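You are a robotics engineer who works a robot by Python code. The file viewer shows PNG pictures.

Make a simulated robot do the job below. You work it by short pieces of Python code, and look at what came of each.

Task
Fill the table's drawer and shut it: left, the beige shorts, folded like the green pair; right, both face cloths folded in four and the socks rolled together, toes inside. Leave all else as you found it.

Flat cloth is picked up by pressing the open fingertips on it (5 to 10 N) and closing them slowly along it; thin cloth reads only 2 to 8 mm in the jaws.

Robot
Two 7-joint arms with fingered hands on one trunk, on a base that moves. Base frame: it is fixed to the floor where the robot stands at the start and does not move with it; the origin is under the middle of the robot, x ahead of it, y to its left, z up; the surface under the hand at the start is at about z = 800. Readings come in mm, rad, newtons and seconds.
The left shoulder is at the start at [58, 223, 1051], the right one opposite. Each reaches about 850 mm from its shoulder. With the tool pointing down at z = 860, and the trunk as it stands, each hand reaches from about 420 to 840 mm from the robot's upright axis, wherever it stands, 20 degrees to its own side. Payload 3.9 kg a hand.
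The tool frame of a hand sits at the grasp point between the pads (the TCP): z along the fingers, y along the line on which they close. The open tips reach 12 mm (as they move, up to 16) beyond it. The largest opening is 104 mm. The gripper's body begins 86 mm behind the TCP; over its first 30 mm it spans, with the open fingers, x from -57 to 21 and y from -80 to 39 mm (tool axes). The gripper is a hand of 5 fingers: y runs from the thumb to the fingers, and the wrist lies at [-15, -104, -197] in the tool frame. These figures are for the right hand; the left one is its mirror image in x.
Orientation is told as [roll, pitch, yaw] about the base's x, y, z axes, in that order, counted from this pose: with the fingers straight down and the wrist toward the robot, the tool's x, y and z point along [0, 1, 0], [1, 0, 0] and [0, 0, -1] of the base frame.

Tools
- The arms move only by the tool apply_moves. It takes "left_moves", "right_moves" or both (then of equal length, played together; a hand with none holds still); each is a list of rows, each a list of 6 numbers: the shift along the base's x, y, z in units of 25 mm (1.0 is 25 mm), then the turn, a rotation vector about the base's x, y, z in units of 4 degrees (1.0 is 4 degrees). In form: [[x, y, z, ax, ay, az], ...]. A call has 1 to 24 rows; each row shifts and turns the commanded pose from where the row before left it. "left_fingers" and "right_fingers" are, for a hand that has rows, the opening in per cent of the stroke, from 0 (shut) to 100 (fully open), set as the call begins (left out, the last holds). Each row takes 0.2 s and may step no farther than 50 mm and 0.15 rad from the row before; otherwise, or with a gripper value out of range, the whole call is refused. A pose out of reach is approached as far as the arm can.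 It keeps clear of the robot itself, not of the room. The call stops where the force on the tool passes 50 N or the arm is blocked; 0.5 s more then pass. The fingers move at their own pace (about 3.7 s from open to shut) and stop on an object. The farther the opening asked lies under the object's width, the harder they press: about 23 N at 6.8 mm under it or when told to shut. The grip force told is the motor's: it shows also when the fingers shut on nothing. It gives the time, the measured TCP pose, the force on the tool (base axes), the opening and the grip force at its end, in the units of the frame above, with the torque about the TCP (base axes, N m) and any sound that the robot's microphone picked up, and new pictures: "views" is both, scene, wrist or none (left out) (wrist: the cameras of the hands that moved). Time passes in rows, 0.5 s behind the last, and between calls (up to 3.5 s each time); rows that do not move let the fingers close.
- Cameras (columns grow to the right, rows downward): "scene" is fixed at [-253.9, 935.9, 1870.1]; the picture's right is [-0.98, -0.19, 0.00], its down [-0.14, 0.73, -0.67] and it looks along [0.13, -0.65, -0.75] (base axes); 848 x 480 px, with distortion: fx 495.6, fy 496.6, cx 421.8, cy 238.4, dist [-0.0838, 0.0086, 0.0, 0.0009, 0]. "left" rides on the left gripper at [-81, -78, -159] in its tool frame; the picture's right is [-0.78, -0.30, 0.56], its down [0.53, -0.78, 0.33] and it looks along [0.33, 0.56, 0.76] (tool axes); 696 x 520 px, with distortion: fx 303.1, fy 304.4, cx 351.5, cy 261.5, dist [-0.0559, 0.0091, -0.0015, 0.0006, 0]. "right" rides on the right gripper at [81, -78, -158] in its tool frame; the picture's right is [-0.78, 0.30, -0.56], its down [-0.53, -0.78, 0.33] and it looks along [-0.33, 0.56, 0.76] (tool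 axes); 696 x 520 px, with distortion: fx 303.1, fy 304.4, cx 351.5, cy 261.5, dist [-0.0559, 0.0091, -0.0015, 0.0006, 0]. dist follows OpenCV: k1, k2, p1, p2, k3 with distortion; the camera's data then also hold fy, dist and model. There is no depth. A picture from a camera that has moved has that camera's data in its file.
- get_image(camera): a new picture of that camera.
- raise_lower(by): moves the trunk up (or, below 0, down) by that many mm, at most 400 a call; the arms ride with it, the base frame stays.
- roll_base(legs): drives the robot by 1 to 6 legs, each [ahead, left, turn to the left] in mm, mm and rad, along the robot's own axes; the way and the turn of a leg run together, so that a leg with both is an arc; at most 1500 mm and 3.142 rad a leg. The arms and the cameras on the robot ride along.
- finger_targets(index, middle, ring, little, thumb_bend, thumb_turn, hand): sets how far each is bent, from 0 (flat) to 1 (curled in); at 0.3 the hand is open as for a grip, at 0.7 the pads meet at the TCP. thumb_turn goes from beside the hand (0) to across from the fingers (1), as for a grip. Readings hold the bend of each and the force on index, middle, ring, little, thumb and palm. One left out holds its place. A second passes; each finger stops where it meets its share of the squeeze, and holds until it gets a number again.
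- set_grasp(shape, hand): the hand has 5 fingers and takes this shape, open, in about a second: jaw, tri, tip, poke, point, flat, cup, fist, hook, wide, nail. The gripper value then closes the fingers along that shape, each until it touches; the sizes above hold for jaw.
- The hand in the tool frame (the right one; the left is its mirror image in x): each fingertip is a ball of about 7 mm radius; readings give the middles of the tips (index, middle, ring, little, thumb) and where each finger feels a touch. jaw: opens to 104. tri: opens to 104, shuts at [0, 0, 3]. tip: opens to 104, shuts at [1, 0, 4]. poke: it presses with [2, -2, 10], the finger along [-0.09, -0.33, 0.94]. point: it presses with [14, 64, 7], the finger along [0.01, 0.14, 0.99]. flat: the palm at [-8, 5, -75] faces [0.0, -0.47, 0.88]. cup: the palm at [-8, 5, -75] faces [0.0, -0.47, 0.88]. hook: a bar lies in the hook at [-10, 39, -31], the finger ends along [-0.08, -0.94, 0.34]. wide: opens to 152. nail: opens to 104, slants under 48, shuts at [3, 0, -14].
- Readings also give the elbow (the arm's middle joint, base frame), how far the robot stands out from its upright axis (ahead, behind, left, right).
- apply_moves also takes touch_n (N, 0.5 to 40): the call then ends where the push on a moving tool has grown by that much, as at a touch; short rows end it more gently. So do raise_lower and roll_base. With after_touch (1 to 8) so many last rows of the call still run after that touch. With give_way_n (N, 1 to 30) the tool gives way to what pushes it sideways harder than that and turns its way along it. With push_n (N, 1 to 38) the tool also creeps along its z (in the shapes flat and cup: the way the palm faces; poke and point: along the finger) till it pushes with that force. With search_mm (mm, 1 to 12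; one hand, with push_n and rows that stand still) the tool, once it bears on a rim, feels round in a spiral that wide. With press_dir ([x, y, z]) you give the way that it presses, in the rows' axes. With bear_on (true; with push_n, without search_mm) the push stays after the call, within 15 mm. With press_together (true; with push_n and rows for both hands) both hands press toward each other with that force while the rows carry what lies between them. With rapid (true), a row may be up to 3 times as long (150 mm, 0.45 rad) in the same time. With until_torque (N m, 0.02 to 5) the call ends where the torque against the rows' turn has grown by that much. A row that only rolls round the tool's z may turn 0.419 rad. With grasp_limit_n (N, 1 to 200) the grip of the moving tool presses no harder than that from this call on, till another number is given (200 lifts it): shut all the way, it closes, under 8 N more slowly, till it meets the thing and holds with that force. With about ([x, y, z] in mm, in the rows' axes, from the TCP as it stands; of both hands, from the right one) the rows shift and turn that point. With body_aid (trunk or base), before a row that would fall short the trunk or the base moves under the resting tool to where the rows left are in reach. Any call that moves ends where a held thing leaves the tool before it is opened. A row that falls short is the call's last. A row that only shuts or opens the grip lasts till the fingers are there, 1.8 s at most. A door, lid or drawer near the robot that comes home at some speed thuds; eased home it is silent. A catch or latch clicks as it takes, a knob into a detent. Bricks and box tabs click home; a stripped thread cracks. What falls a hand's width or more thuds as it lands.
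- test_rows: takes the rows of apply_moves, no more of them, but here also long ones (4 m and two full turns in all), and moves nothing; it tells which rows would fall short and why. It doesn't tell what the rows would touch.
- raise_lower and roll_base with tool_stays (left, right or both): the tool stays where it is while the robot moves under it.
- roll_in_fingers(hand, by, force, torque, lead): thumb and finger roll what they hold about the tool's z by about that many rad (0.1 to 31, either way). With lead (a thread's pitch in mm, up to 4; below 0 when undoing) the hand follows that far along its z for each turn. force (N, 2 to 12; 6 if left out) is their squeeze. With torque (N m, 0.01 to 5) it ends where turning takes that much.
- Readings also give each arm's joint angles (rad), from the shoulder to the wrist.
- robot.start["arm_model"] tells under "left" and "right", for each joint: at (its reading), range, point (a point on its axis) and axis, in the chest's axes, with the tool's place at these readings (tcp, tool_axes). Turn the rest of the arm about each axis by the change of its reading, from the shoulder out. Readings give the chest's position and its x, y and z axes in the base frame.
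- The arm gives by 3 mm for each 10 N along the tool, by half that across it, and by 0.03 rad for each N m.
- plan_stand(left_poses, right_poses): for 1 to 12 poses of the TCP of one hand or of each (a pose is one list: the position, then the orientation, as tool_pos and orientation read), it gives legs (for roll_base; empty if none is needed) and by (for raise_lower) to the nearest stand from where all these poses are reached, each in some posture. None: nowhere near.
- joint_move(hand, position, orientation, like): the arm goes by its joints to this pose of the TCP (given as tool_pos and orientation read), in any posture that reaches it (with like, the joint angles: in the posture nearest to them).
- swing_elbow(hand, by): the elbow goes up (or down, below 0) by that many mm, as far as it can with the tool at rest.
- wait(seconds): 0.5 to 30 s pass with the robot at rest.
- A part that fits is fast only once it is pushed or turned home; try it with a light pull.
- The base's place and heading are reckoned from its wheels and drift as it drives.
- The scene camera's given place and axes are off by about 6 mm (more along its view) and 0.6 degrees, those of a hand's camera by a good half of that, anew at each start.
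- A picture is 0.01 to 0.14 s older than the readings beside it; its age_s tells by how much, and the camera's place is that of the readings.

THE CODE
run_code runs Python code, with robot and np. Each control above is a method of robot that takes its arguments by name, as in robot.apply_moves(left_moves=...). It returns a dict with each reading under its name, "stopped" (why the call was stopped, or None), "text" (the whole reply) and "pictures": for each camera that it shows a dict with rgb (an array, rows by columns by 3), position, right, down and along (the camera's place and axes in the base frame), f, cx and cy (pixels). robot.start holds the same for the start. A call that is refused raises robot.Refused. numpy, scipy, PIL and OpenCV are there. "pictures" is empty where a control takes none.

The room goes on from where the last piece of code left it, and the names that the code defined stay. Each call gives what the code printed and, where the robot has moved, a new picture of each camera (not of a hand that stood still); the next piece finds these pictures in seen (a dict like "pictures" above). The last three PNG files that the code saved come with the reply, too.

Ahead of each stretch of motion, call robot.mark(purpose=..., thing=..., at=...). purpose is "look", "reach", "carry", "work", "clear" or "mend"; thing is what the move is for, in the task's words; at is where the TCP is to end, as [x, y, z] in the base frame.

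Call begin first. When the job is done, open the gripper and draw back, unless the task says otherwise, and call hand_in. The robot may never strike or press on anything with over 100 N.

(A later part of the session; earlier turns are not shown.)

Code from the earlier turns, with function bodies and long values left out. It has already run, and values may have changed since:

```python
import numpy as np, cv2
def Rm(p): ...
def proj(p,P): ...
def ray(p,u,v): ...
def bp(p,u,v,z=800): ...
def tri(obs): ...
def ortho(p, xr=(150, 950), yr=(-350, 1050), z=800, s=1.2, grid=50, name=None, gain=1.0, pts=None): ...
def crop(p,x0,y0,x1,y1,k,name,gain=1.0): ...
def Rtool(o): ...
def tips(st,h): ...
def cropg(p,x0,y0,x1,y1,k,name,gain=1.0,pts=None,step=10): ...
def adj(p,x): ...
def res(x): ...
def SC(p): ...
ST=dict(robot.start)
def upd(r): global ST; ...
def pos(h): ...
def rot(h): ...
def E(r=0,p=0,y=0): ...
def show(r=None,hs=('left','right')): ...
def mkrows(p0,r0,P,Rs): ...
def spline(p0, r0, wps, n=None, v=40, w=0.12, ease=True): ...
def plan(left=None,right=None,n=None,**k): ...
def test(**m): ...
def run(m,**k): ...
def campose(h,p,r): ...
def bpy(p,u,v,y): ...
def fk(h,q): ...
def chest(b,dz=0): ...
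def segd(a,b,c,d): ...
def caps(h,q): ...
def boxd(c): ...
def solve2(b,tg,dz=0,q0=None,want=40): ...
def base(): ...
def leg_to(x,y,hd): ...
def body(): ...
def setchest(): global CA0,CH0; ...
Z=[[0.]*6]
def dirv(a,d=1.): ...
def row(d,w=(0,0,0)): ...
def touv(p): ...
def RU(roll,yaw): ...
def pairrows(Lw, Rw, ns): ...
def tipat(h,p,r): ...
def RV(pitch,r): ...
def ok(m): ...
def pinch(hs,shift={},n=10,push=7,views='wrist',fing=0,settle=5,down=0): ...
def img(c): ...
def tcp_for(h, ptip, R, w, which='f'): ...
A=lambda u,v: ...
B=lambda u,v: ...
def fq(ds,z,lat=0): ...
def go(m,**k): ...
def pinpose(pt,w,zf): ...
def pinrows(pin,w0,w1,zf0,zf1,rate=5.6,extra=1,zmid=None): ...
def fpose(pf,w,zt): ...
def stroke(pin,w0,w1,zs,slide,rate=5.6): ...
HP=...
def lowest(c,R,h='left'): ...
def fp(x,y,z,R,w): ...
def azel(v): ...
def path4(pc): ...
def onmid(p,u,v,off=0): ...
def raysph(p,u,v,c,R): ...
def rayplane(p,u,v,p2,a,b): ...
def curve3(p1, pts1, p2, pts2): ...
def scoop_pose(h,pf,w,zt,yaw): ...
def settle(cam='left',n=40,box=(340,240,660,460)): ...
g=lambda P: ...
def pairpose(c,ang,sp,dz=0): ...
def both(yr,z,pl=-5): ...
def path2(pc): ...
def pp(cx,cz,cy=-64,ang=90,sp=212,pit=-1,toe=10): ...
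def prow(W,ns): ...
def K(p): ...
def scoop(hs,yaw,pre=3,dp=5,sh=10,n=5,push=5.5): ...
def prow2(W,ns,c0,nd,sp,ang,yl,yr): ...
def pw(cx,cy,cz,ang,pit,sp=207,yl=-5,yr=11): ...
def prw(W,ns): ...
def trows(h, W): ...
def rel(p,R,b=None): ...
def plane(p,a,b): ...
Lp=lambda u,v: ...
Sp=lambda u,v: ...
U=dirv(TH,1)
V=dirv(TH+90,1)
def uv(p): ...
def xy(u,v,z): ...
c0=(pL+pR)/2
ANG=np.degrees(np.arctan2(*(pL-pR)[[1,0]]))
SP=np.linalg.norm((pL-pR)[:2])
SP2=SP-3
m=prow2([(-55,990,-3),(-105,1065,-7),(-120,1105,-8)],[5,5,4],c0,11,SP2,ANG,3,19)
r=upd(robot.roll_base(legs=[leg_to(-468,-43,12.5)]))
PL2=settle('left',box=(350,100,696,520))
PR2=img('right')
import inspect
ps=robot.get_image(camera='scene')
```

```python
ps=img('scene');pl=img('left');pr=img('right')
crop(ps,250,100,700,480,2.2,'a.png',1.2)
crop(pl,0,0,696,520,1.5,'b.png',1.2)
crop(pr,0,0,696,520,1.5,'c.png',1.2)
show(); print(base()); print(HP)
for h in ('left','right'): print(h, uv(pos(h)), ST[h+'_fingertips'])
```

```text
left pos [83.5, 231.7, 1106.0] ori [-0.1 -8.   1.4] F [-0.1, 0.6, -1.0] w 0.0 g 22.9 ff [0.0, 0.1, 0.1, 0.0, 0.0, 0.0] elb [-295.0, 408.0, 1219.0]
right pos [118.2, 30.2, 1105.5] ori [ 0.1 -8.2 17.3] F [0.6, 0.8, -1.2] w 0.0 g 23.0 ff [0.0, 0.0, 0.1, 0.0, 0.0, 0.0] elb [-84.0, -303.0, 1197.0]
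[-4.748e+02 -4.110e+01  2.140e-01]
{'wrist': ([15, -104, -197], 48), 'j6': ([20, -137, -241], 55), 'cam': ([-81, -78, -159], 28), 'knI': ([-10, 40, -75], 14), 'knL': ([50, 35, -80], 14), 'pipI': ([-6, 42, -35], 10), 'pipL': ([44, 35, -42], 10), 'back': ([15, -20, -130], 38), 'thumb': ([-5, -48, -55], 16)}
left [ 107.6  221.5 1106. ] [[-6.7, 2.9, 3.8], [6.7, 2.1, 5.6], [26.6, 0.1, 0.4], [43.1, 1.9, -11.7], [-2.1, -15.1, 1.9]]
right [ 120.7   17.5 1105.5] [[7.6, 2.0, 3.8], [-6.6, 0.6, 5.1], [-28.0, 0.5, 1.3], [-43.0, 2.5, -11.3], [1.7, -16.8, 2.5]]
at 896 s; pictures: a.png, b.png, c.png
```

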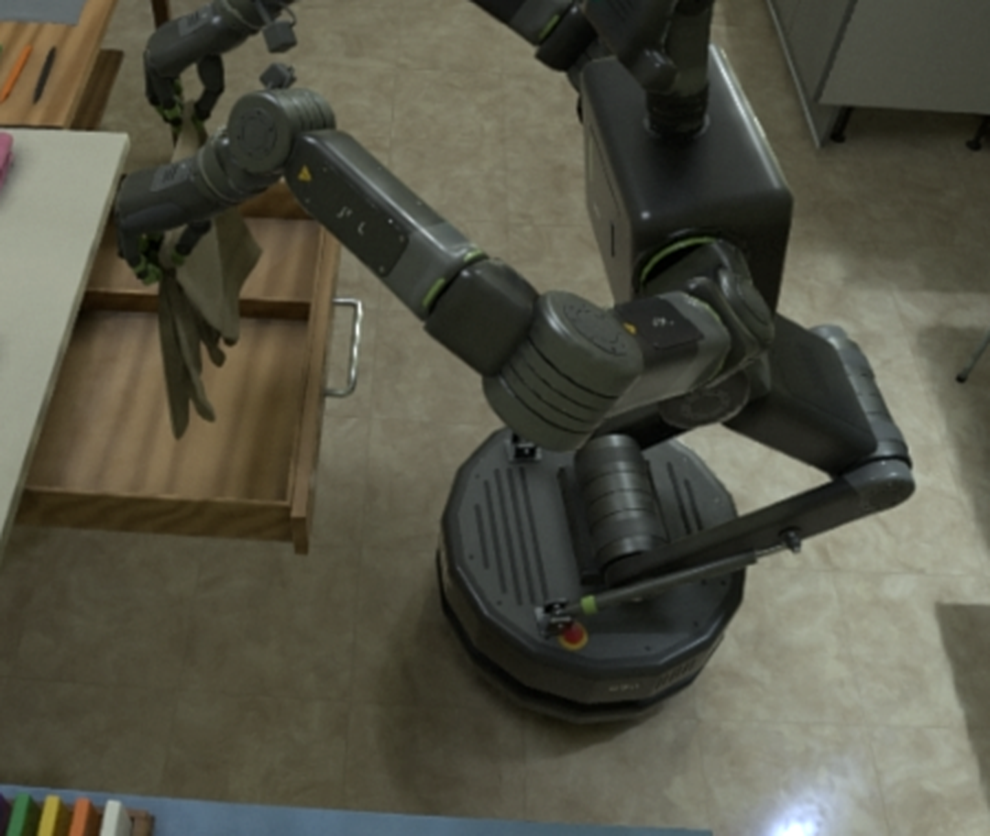

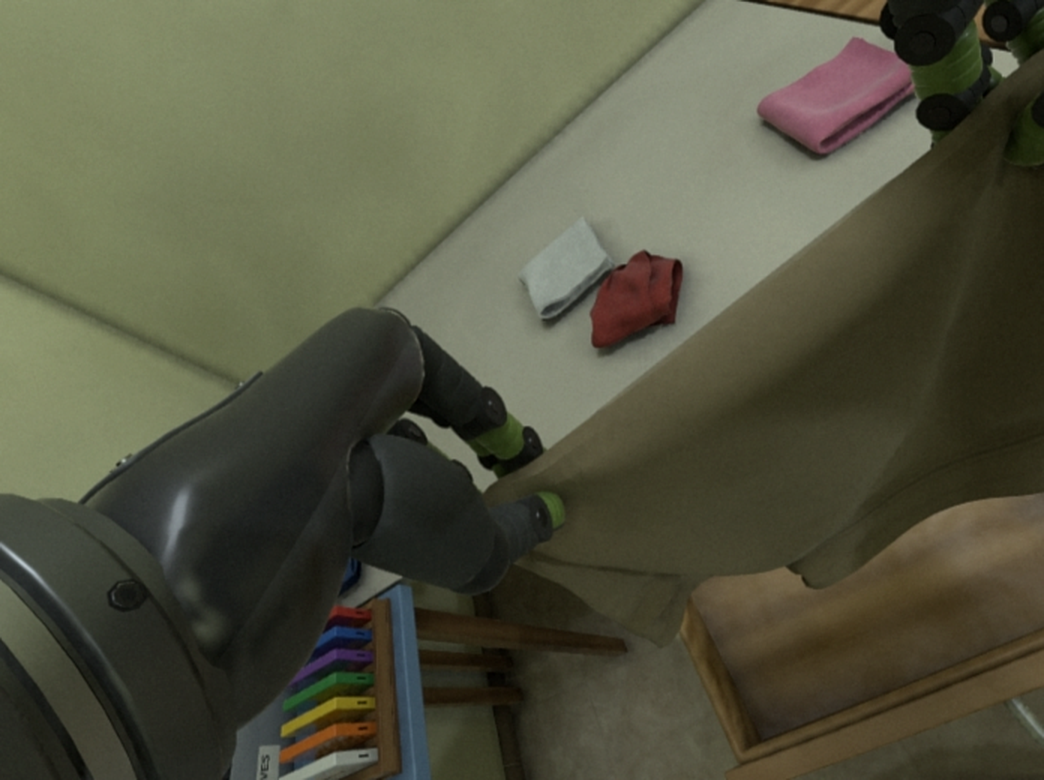

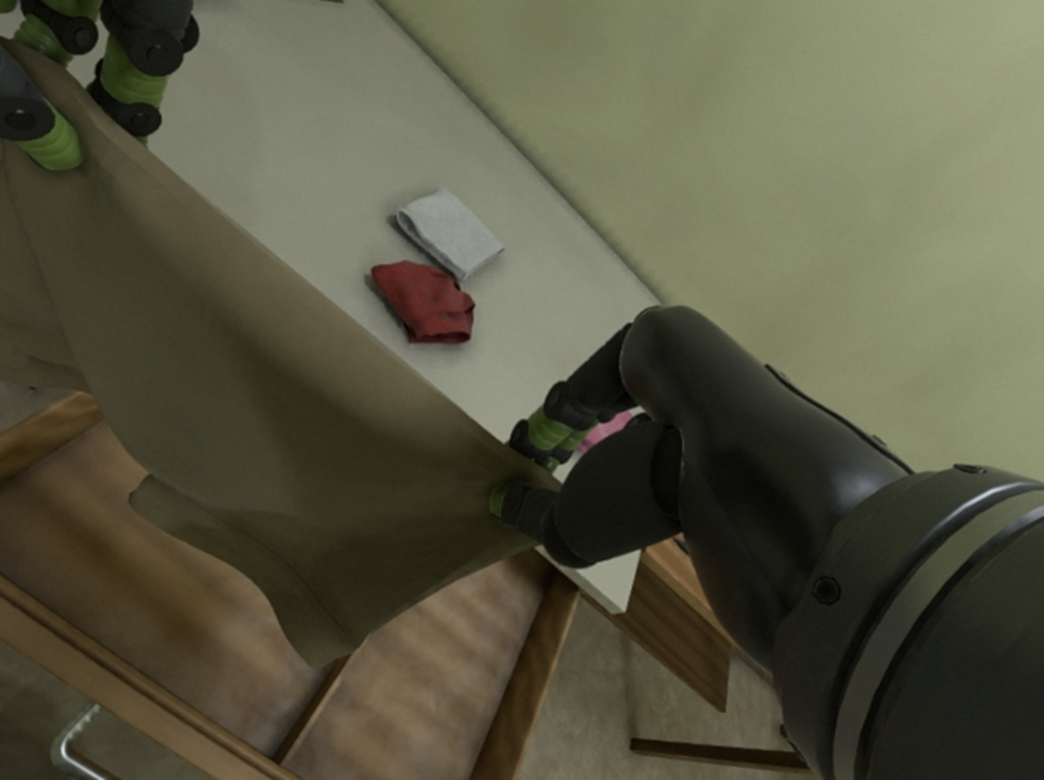

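```python
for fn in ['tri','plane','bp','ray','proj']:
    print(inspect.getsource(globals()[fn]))
def sc(x,y): return (250+x/2.2,100+y/2.2)
print(type(SC))
```

```text
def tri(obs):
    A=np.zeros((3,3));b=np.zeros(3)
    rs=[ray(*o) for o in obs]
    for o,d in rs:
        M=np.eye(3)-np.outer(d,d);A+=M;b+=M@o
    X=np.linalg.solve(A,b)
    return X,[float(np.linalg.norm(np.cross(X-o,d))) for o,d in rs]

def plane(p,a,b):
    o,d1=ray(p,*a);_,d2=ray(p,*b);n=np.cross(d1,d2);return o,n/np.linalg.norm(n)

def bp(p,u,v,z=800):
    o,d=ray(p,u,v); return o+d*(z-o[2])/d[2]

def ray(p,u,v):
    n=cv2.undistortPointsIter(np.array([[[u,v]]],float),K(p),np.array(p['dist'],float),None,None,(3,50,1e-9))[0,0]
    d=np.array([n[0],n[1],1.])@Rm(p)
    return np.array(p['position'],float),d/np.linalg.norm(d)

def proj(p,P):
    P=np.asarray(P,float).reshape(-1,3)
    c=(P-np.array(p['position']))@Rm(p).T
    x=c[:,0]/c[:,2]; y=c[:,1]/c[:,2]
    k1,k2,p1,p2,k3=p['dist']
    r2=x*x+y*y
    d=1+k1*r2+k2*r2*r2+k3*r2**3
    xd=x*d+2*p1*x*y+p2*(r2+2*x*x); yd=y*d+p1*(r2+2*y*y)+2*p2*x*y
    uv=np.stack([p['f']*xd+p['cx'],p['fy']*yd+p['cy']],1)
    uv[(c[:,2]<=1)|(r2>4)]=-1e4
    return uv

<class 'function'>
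at 896 s; pictures: none, as the robot has not moved
```

```python
L_=lambda x,y:(pl,x/1.5,y/1.5)
R_=lambda x,y:(pr,x/1.5,y/1.5)
S_=lambda x,y:(ps,)+sc(x,y)
for nm,o in {'notch':[L_(790,568),R_(150,476)],'notchcorner':[L_(812,588),R_(128,498)],
             'wr':[R_(315,667),S_(260,255)],'wr2':[R_(315,667),S_(235,343)],
             'wl':[L_(670,645),S_(180,437)],'wl2':[L_(670,645),S_(210,418)],'wl3':[L_(670,645),S_(220,363)],
             'nc':[L_(812,588),S_(220,363)]}.items():
    X,e=tri(o);print(nm,uv(X),np.round(e,1))
for q in [(180,437),(210,418),(220,363),(235,343),(260,255)]:
    print(q,[uv(bp(*S_(*q),z)) for z in (840,860,880)])
crop(ps,300,160,400,320,7,'a.png',1.6)
ortho(pl,(-120,330),(-100,350),757,2,name='b.png',gain=1.5)
ortho(pr,(-120,330),(-300,350),731,1.6,name='c.png',gain=1.5)
```

```text
notch [ 89.  169.2 858.8] [5.9 5.9]
notchcorner [ 68.5 164.2 871.4] [5.4 5.4]
wr [ 69.5  -1.3 875. ] [13. 13.]
wr2 [116.3 -48.3 640.2] [29.9 29.9]
wl [101.1 281.2 866.1] [27.1 27.1]
wl2 [ 81.4 269.9 891.6] [12.2 12.2]
wl3 [ 67.6 246.7 961.1] [11.3 11.3]
nc [ 84.6 167.4 860.9] [19.8 19.8]
(180, 437) [array([136.4, 262.2, 840. ]), array([130.8, 275.7, 860. ]), array([125.1, 289.2, 880. ])]
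(210, 418) [array([106.9, 232.6, 840. ]), array([101.9, 246.7, 860. ]), array([ 96.9, 260.8, 880. ])]
(220, 363) [array([110.2, 150.8, 840. ]), array([105.1, 166.4, 860. ]), array([100. , 182.1, 880. ])]
(235, 343) [array([ 97.5, 118. , 840. ]), array([ 92.7, 134.3, 860. ]), array([ 87.8, 150.6, 880. ])]
(260, 255) [array([ 90.9, -34.3, 840. ]), array([ 86.2, -15.1, 860. ]), array([ 81.4,   4.2, 880. ])]
at 896 s; pictures: a.png, b.png, c.png
```

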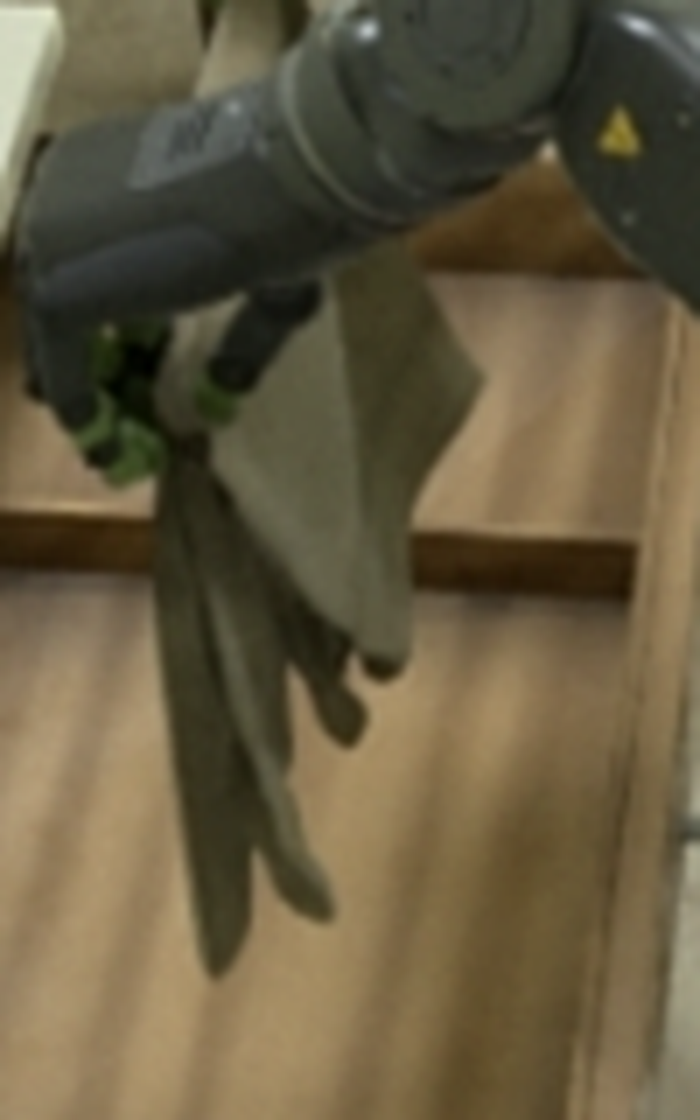

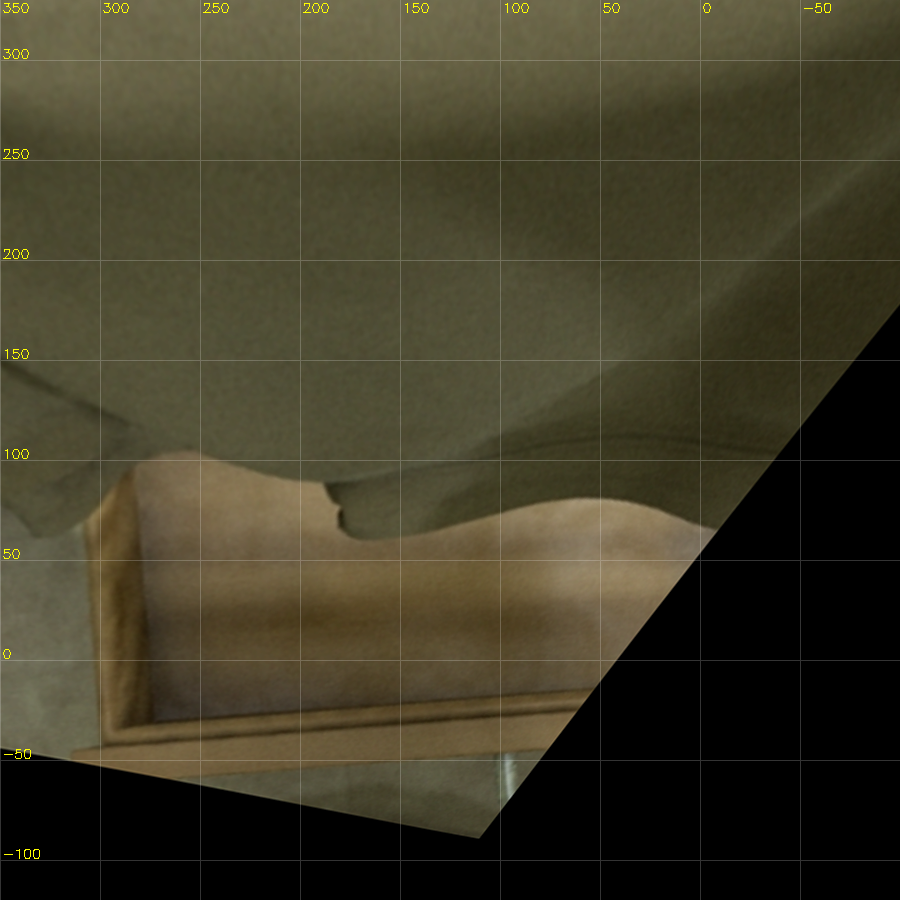

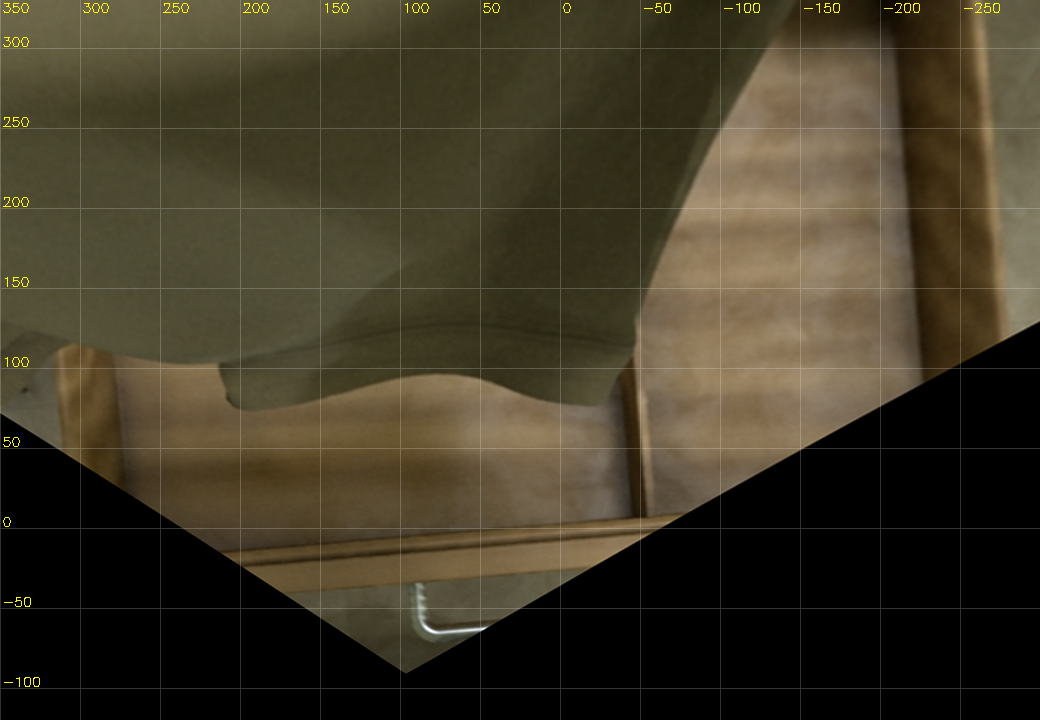

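```python
c0=xy(0,118.5,0)
W=[(78,1010,-8),(32,966,-8),(25,946,-8),(76,893,-10),(150,820,-16),(212,760,-24)]
m=prow2(W,[5,4,2,4,5,4],c0,6.1,204,99.5,1.2,17.0)
a,b=pairpose(xy(260,118.5,722),99.3,204)
print(lowest(a,E(0,-33,1.2),'left'));print(lowest(b,E(0,-33,17),'right'))
robot.mark(purpose='carry',thing='beige shorts',at=[float(x) for x in xy(260,118.5,722)])
r=go(m,views='both');show(r)
for h in ('left','right'): print(h,uv(pos(h)))
```

```text
{'wrist': (34, 257, 782), 'j6': (-17, 260, 794), 'cam': (79, 161, 784), 'knI': (222, 235, 792), 'knL': (214, 295, 794), 'pipI': (245, 240, 764), 'pipL': (235, 290, 766), 'back': (141, 259, 782), 'thumb': (159, 239, 725)}
{'wrist': (80, -26, 782), 'j6': (32, -46, 794), 'cam': (93, 77, 784), 'knI': (252, 52, 792), 'knL': (263, -7, 794), 'pipI': (276, 55, 764), 'pipL': (281, 4, 766), 'back': (183, 4, 782), 'thumb': (193, 29, 725)}
left pos [182.0, 242.1, 759.0] ori [  0.  -23.8   1.1] F [-0.1, 1.1, 0.1] w 0.0 g 23.2 ff [0.0, 0.0, 0.1, 0.1, 0.0, 0.1] elb [-224.0, 412.0, 1020.0]
right pos [216.7, 40.8, 759.9] ori [ -0.1 -23.9  17.2] F [0.5, 0.1, 0.4] w 0.0 g 23.1 ff [0.0, 0.1, 0.0, 0.0, 0.1, 0.0] elb [-46.0, -294.0, 1004.0]
left [206.7 221.4 759. ]
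right [219.8  17.5 759.9]
at 902 s; pictures: scene, right, left
```

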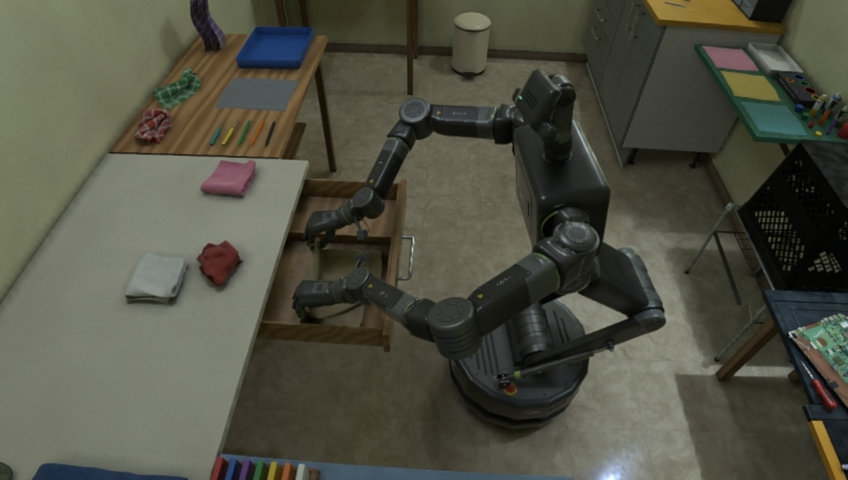

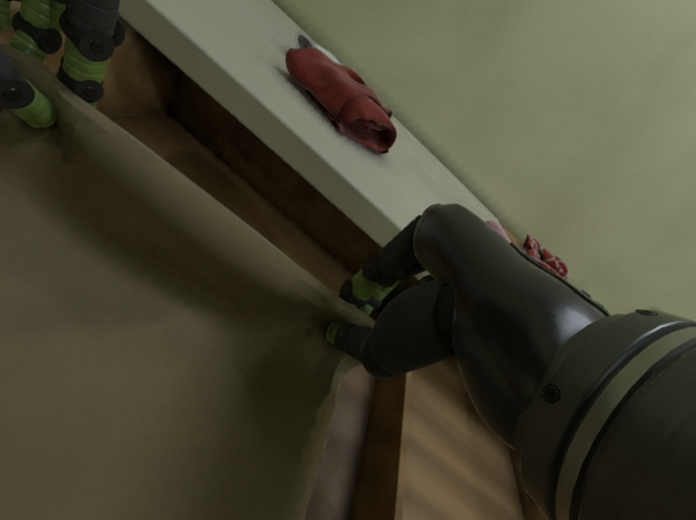

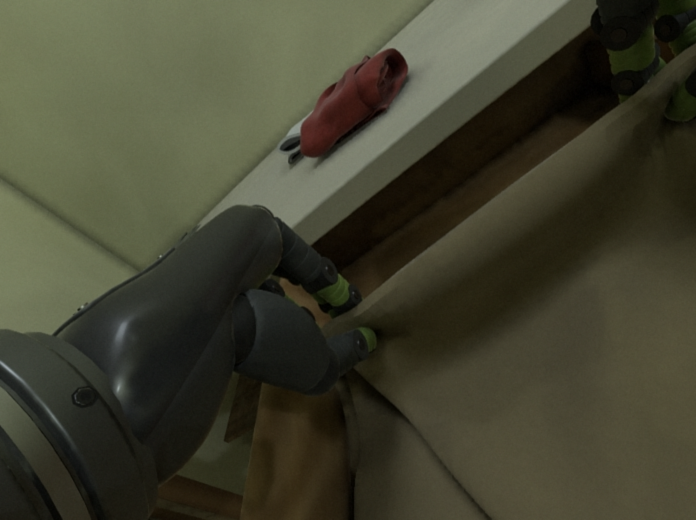

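```python
ps=img('scene');pl=img('left');pr=img('right')
crop(ps,250,170,430,360,5.5,'a.png',1.7)
ortho(ps,(-100,330),(-120,350),700,2,name='b.png',gain=1.7)
# table edge from both hand cameras
o1,n1=plane(pl,(300,231),(560,5));o2,n2=plane(pr,(170,10),(385,215))
crop(pr,100,0,500,300,2.5,'c.png',1.5)
```

```text
at 902 s; pictures: a.png, b.png, c.png
```

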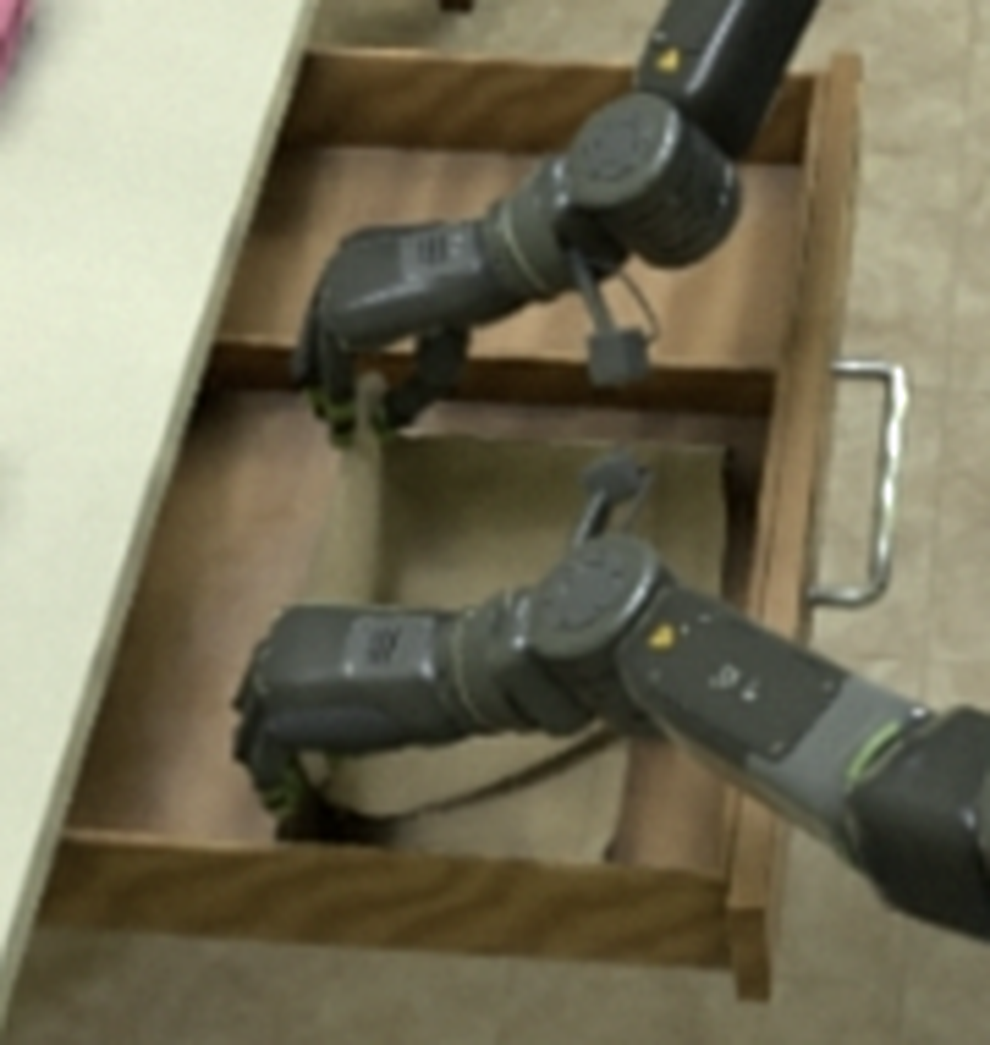

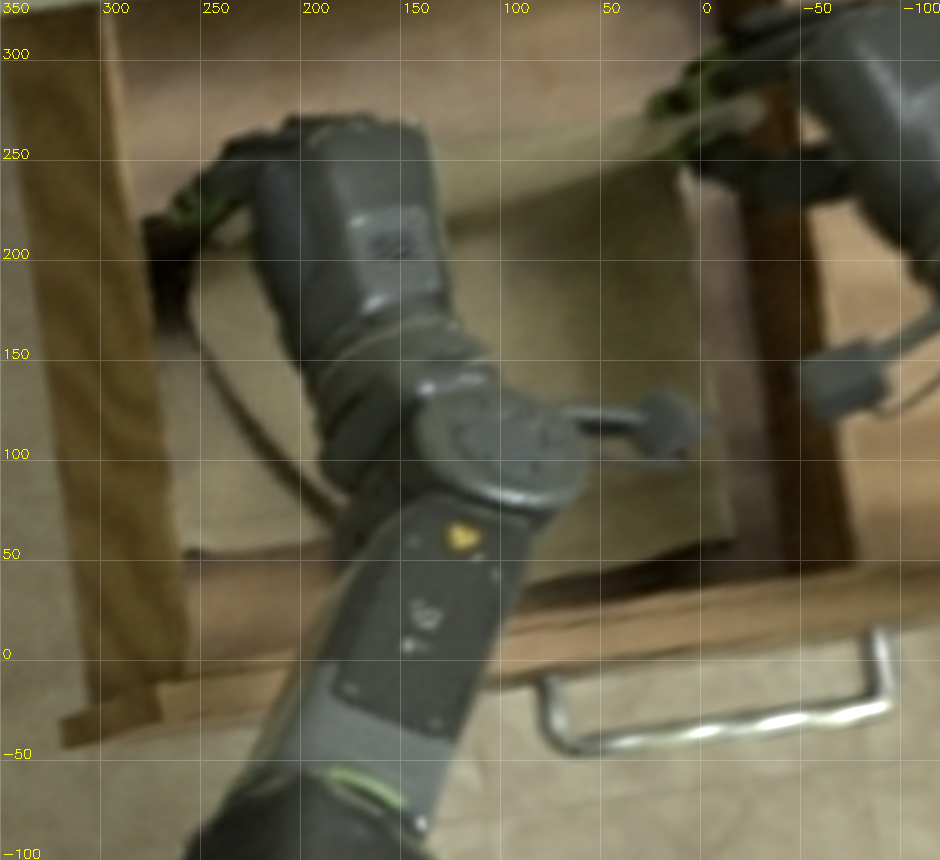

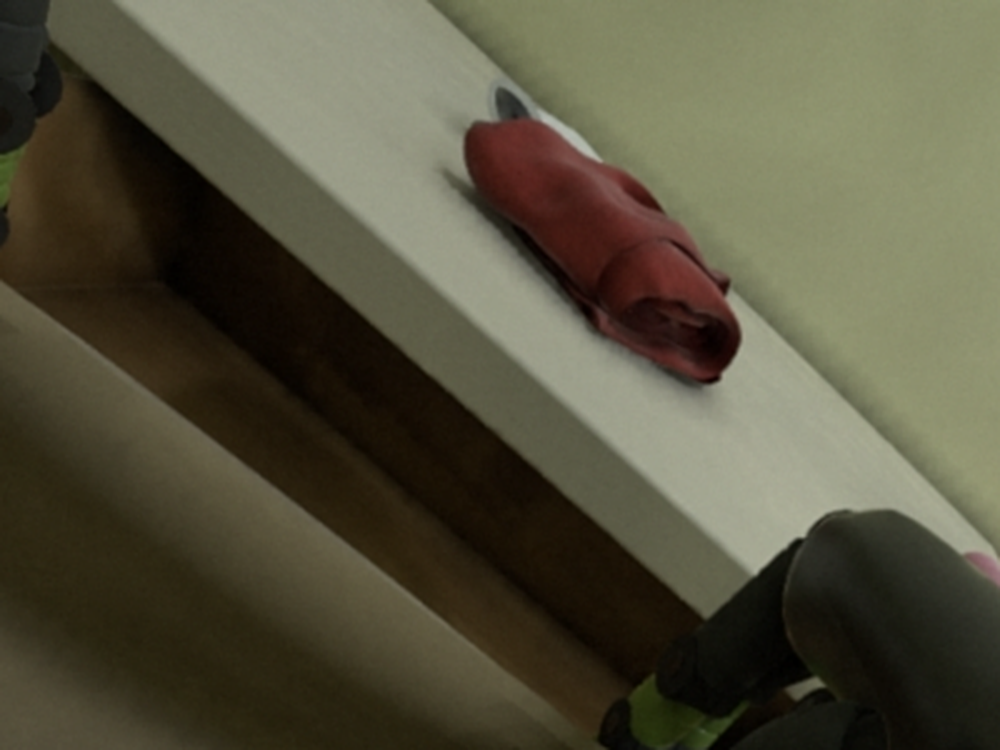

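```python
def rc(x,y): return (100+x/2.5,y/2.5)
print('top edge R',uv(bp(pr,*rc(120,0),800)),uv(bp(pr,*rc(745,575),800)))
print('bottom edge R',uv(bp(pr,*rc(80,75),772)),uv(bp(pr,*rc(700,615),772)))
print('back wall floor R',uv(bp(pr,*rc(165,285),692)),uv(bp(pr,*rc(630,685),692)))
print('bottom edge L',uv(bp(pl,312,245,772)),uv(bp(pl,590,28,772)))
crop(pl,200,230,560,520,2.8,'a.png',1.9)
crop(pr,200,240,520,520,2.8,'b.png',1.9)
print(uv(bp(pr,305,510,700)),uv(bp(pr,335,390,700)),'div base',uv(bp(pr,357,510,692)),uv(bp(pr,375,385,692)))
print(uv(bp(pl,355,510,700)),uv(bp(pl,345,400,700)))
```

```text
top edge R [305.6 263.5 800. ] [294.5  18.9 800. ]
bottom edge R [311.6 273.1 772. ] [313.3  15.3 772. ]
back wall floor R [386.2 272.1 692. ] [381.7  -1.7 692. ]
bottom edge L [312.4 244.9 772. ] [301.6 -19.6 772. ]
[141.2 -22.4 700. ] [219.6 -19.3 700. ] div base [159.3 -62.6 692. ] [257.2 -60.9 692. ]
[131.1 280.  700. ] [203.1 278.7 700. ]
at 902 s; pictures: a.png, b.png
```

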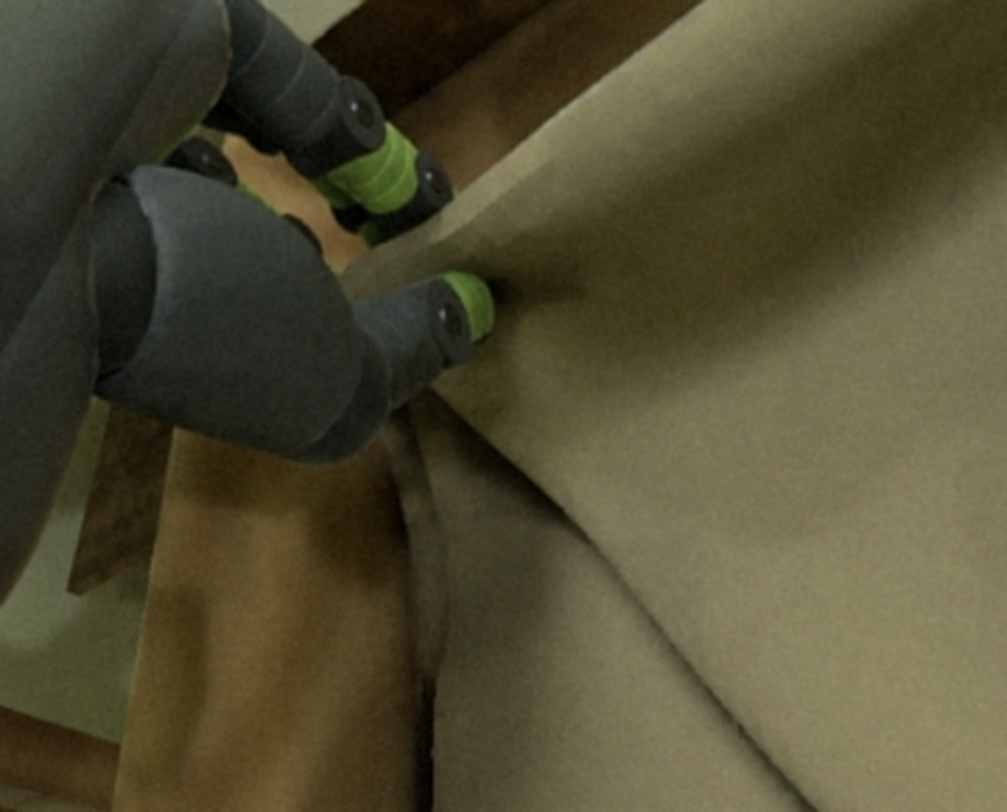

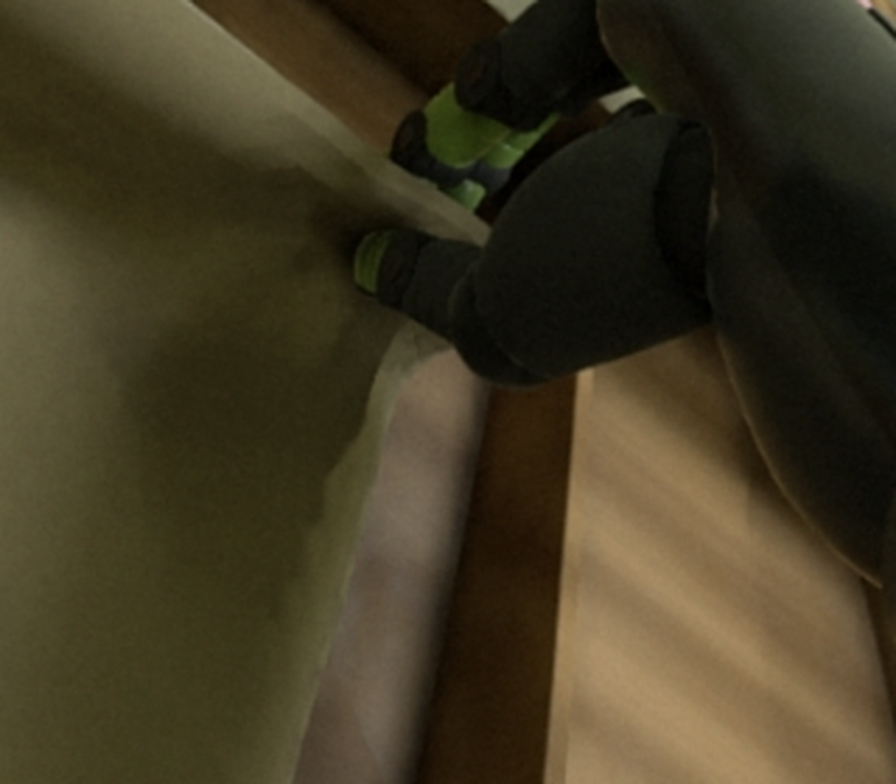

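```python
W=[(238,738,-27,{'d':V*-7,'ang':98.8}),(256,721,-30,{'d':V*-12,'ang':98})]
m=prow2(W,[3,4],c0,6.1,204,99.5,0.5,16.0)
r=go(m,views='wrist');show(r)
for h in ('left','right'): print(h,uv(pos(h)))
crop(r['pictures']['left'],0,0,696,520,1.5,'a.png',1.6)
crop(r['pictures']['right'],0,0,696,520,1.5,'b.png',1.6)
```

```text
left pos [228.8, 233.6, 721.4] ori [ -0.1 -30.1   0.8] F [-0.2, 1.2, 1.2] w 0.0 g 22.9 ff [0.0, 0.1, 0.0, 0.1, 0.0, 0.0] elb [-206.0, 377.0, 966.0]
right pos [256.2, 32.0, 722.3] ori [  0.  -29.9  16.1] F [-0.9, 0.9, 2.8] w 0.0 g 23.2 ff [0.0, 0.0, 0.0, 0.0, 0.0, 0.1] elb [-51.0, -281.0, 967.0]
left [252.3 208.  721.4]
right [258.1   4.6 722.3]
at 904 s; pictures: scene, right, left, a.png, b.png
```

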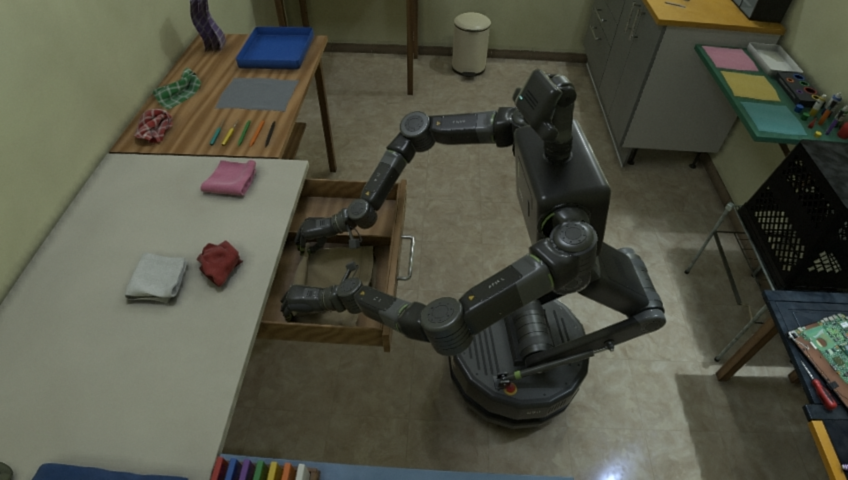

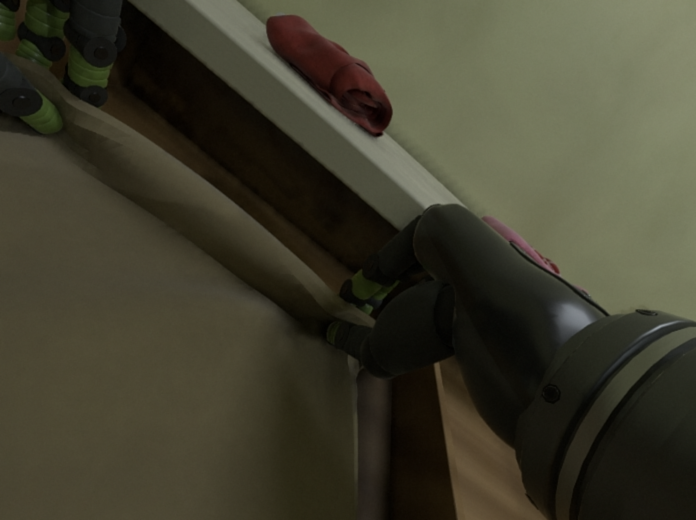

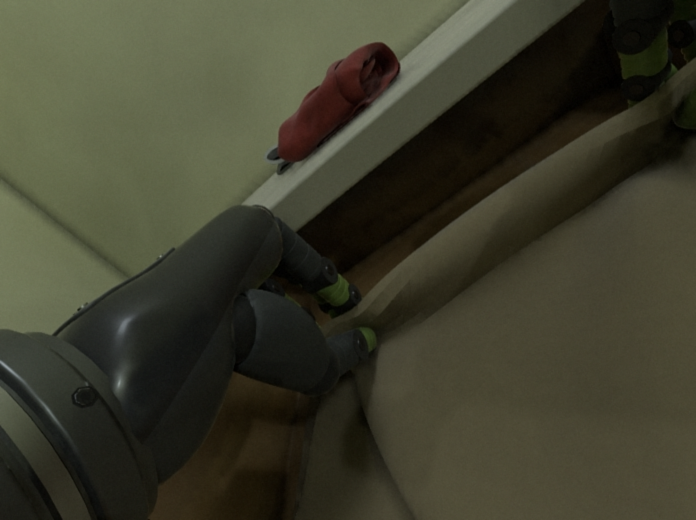

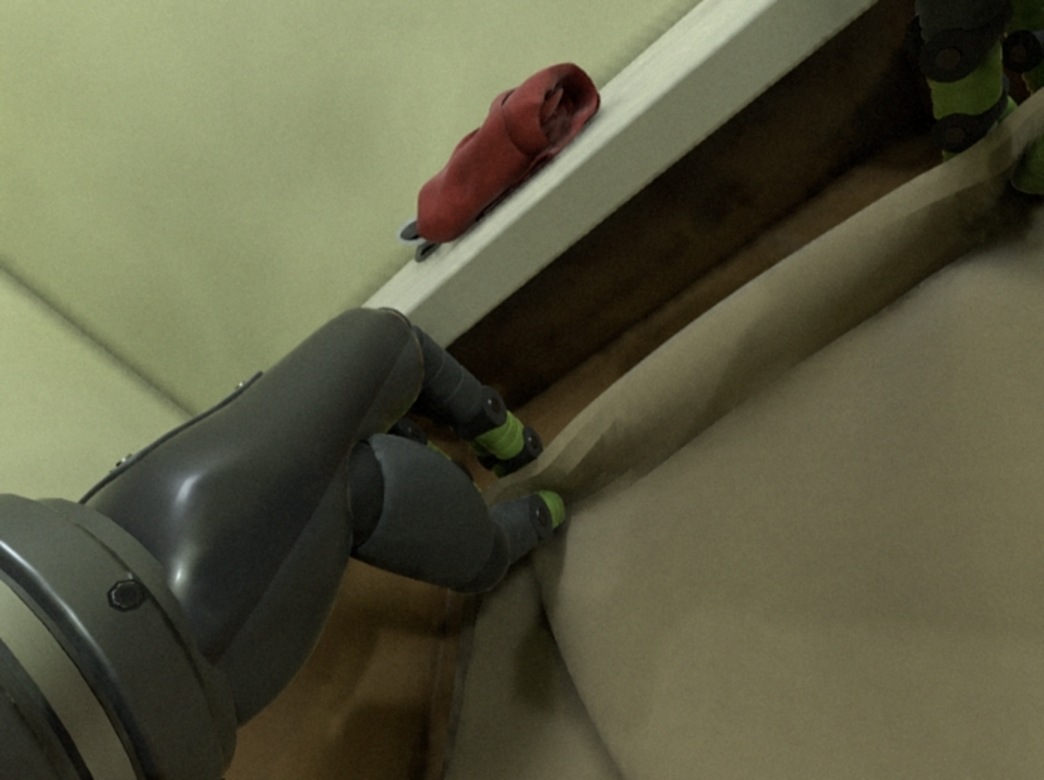

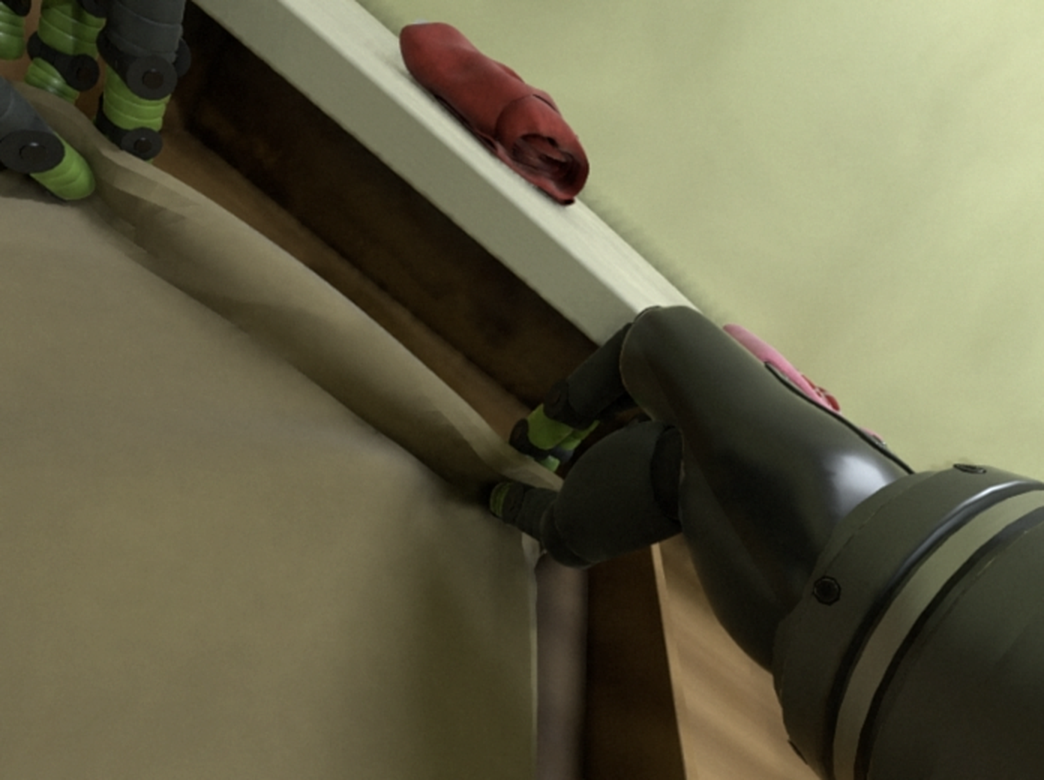

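```python
robot.mark(purpose='clear',thing='beige shorts',at=[float(x) for x in xy(250,106,760)])
rows=[row(U*0.4+[0,0,1.4])]*5+Z
r=upd(robot.apply_moves(left_moves=rows,right_moves=rows,left_fingers=30,right_fingers=30,views='wrist'));show(r)
crop(r['pictures']['left'],0,0,696,520,1.5,'a.png',1.6)
crop(r['pictures']['right'],0,0,696,520,1.5,'b.png',1.6)
```

```text
left pos [231.4, 233.4, 728.3] ori [ -0.1 -30.2   0.8] F [-0.1, 1.1, 0.4] w 32.5 g 0.0 ff [0.1, 0.0, 0.0, 0.1, 0.1, 0.0] elb [-205.0, 377.0, 970.0]
right pos [259.5, 31.5, 727.8] ori [  0.  -30.   16.1] F [0.2, 0.4, 0.8] w 32.3 g 0.0 ff [0.0, 0.1, 0.0, 0.1, 0.0, 0.0] elb [-50.0, -282.0, 970.0]
at 906 s; pictures: scene, right, left, a.png, b.png
```

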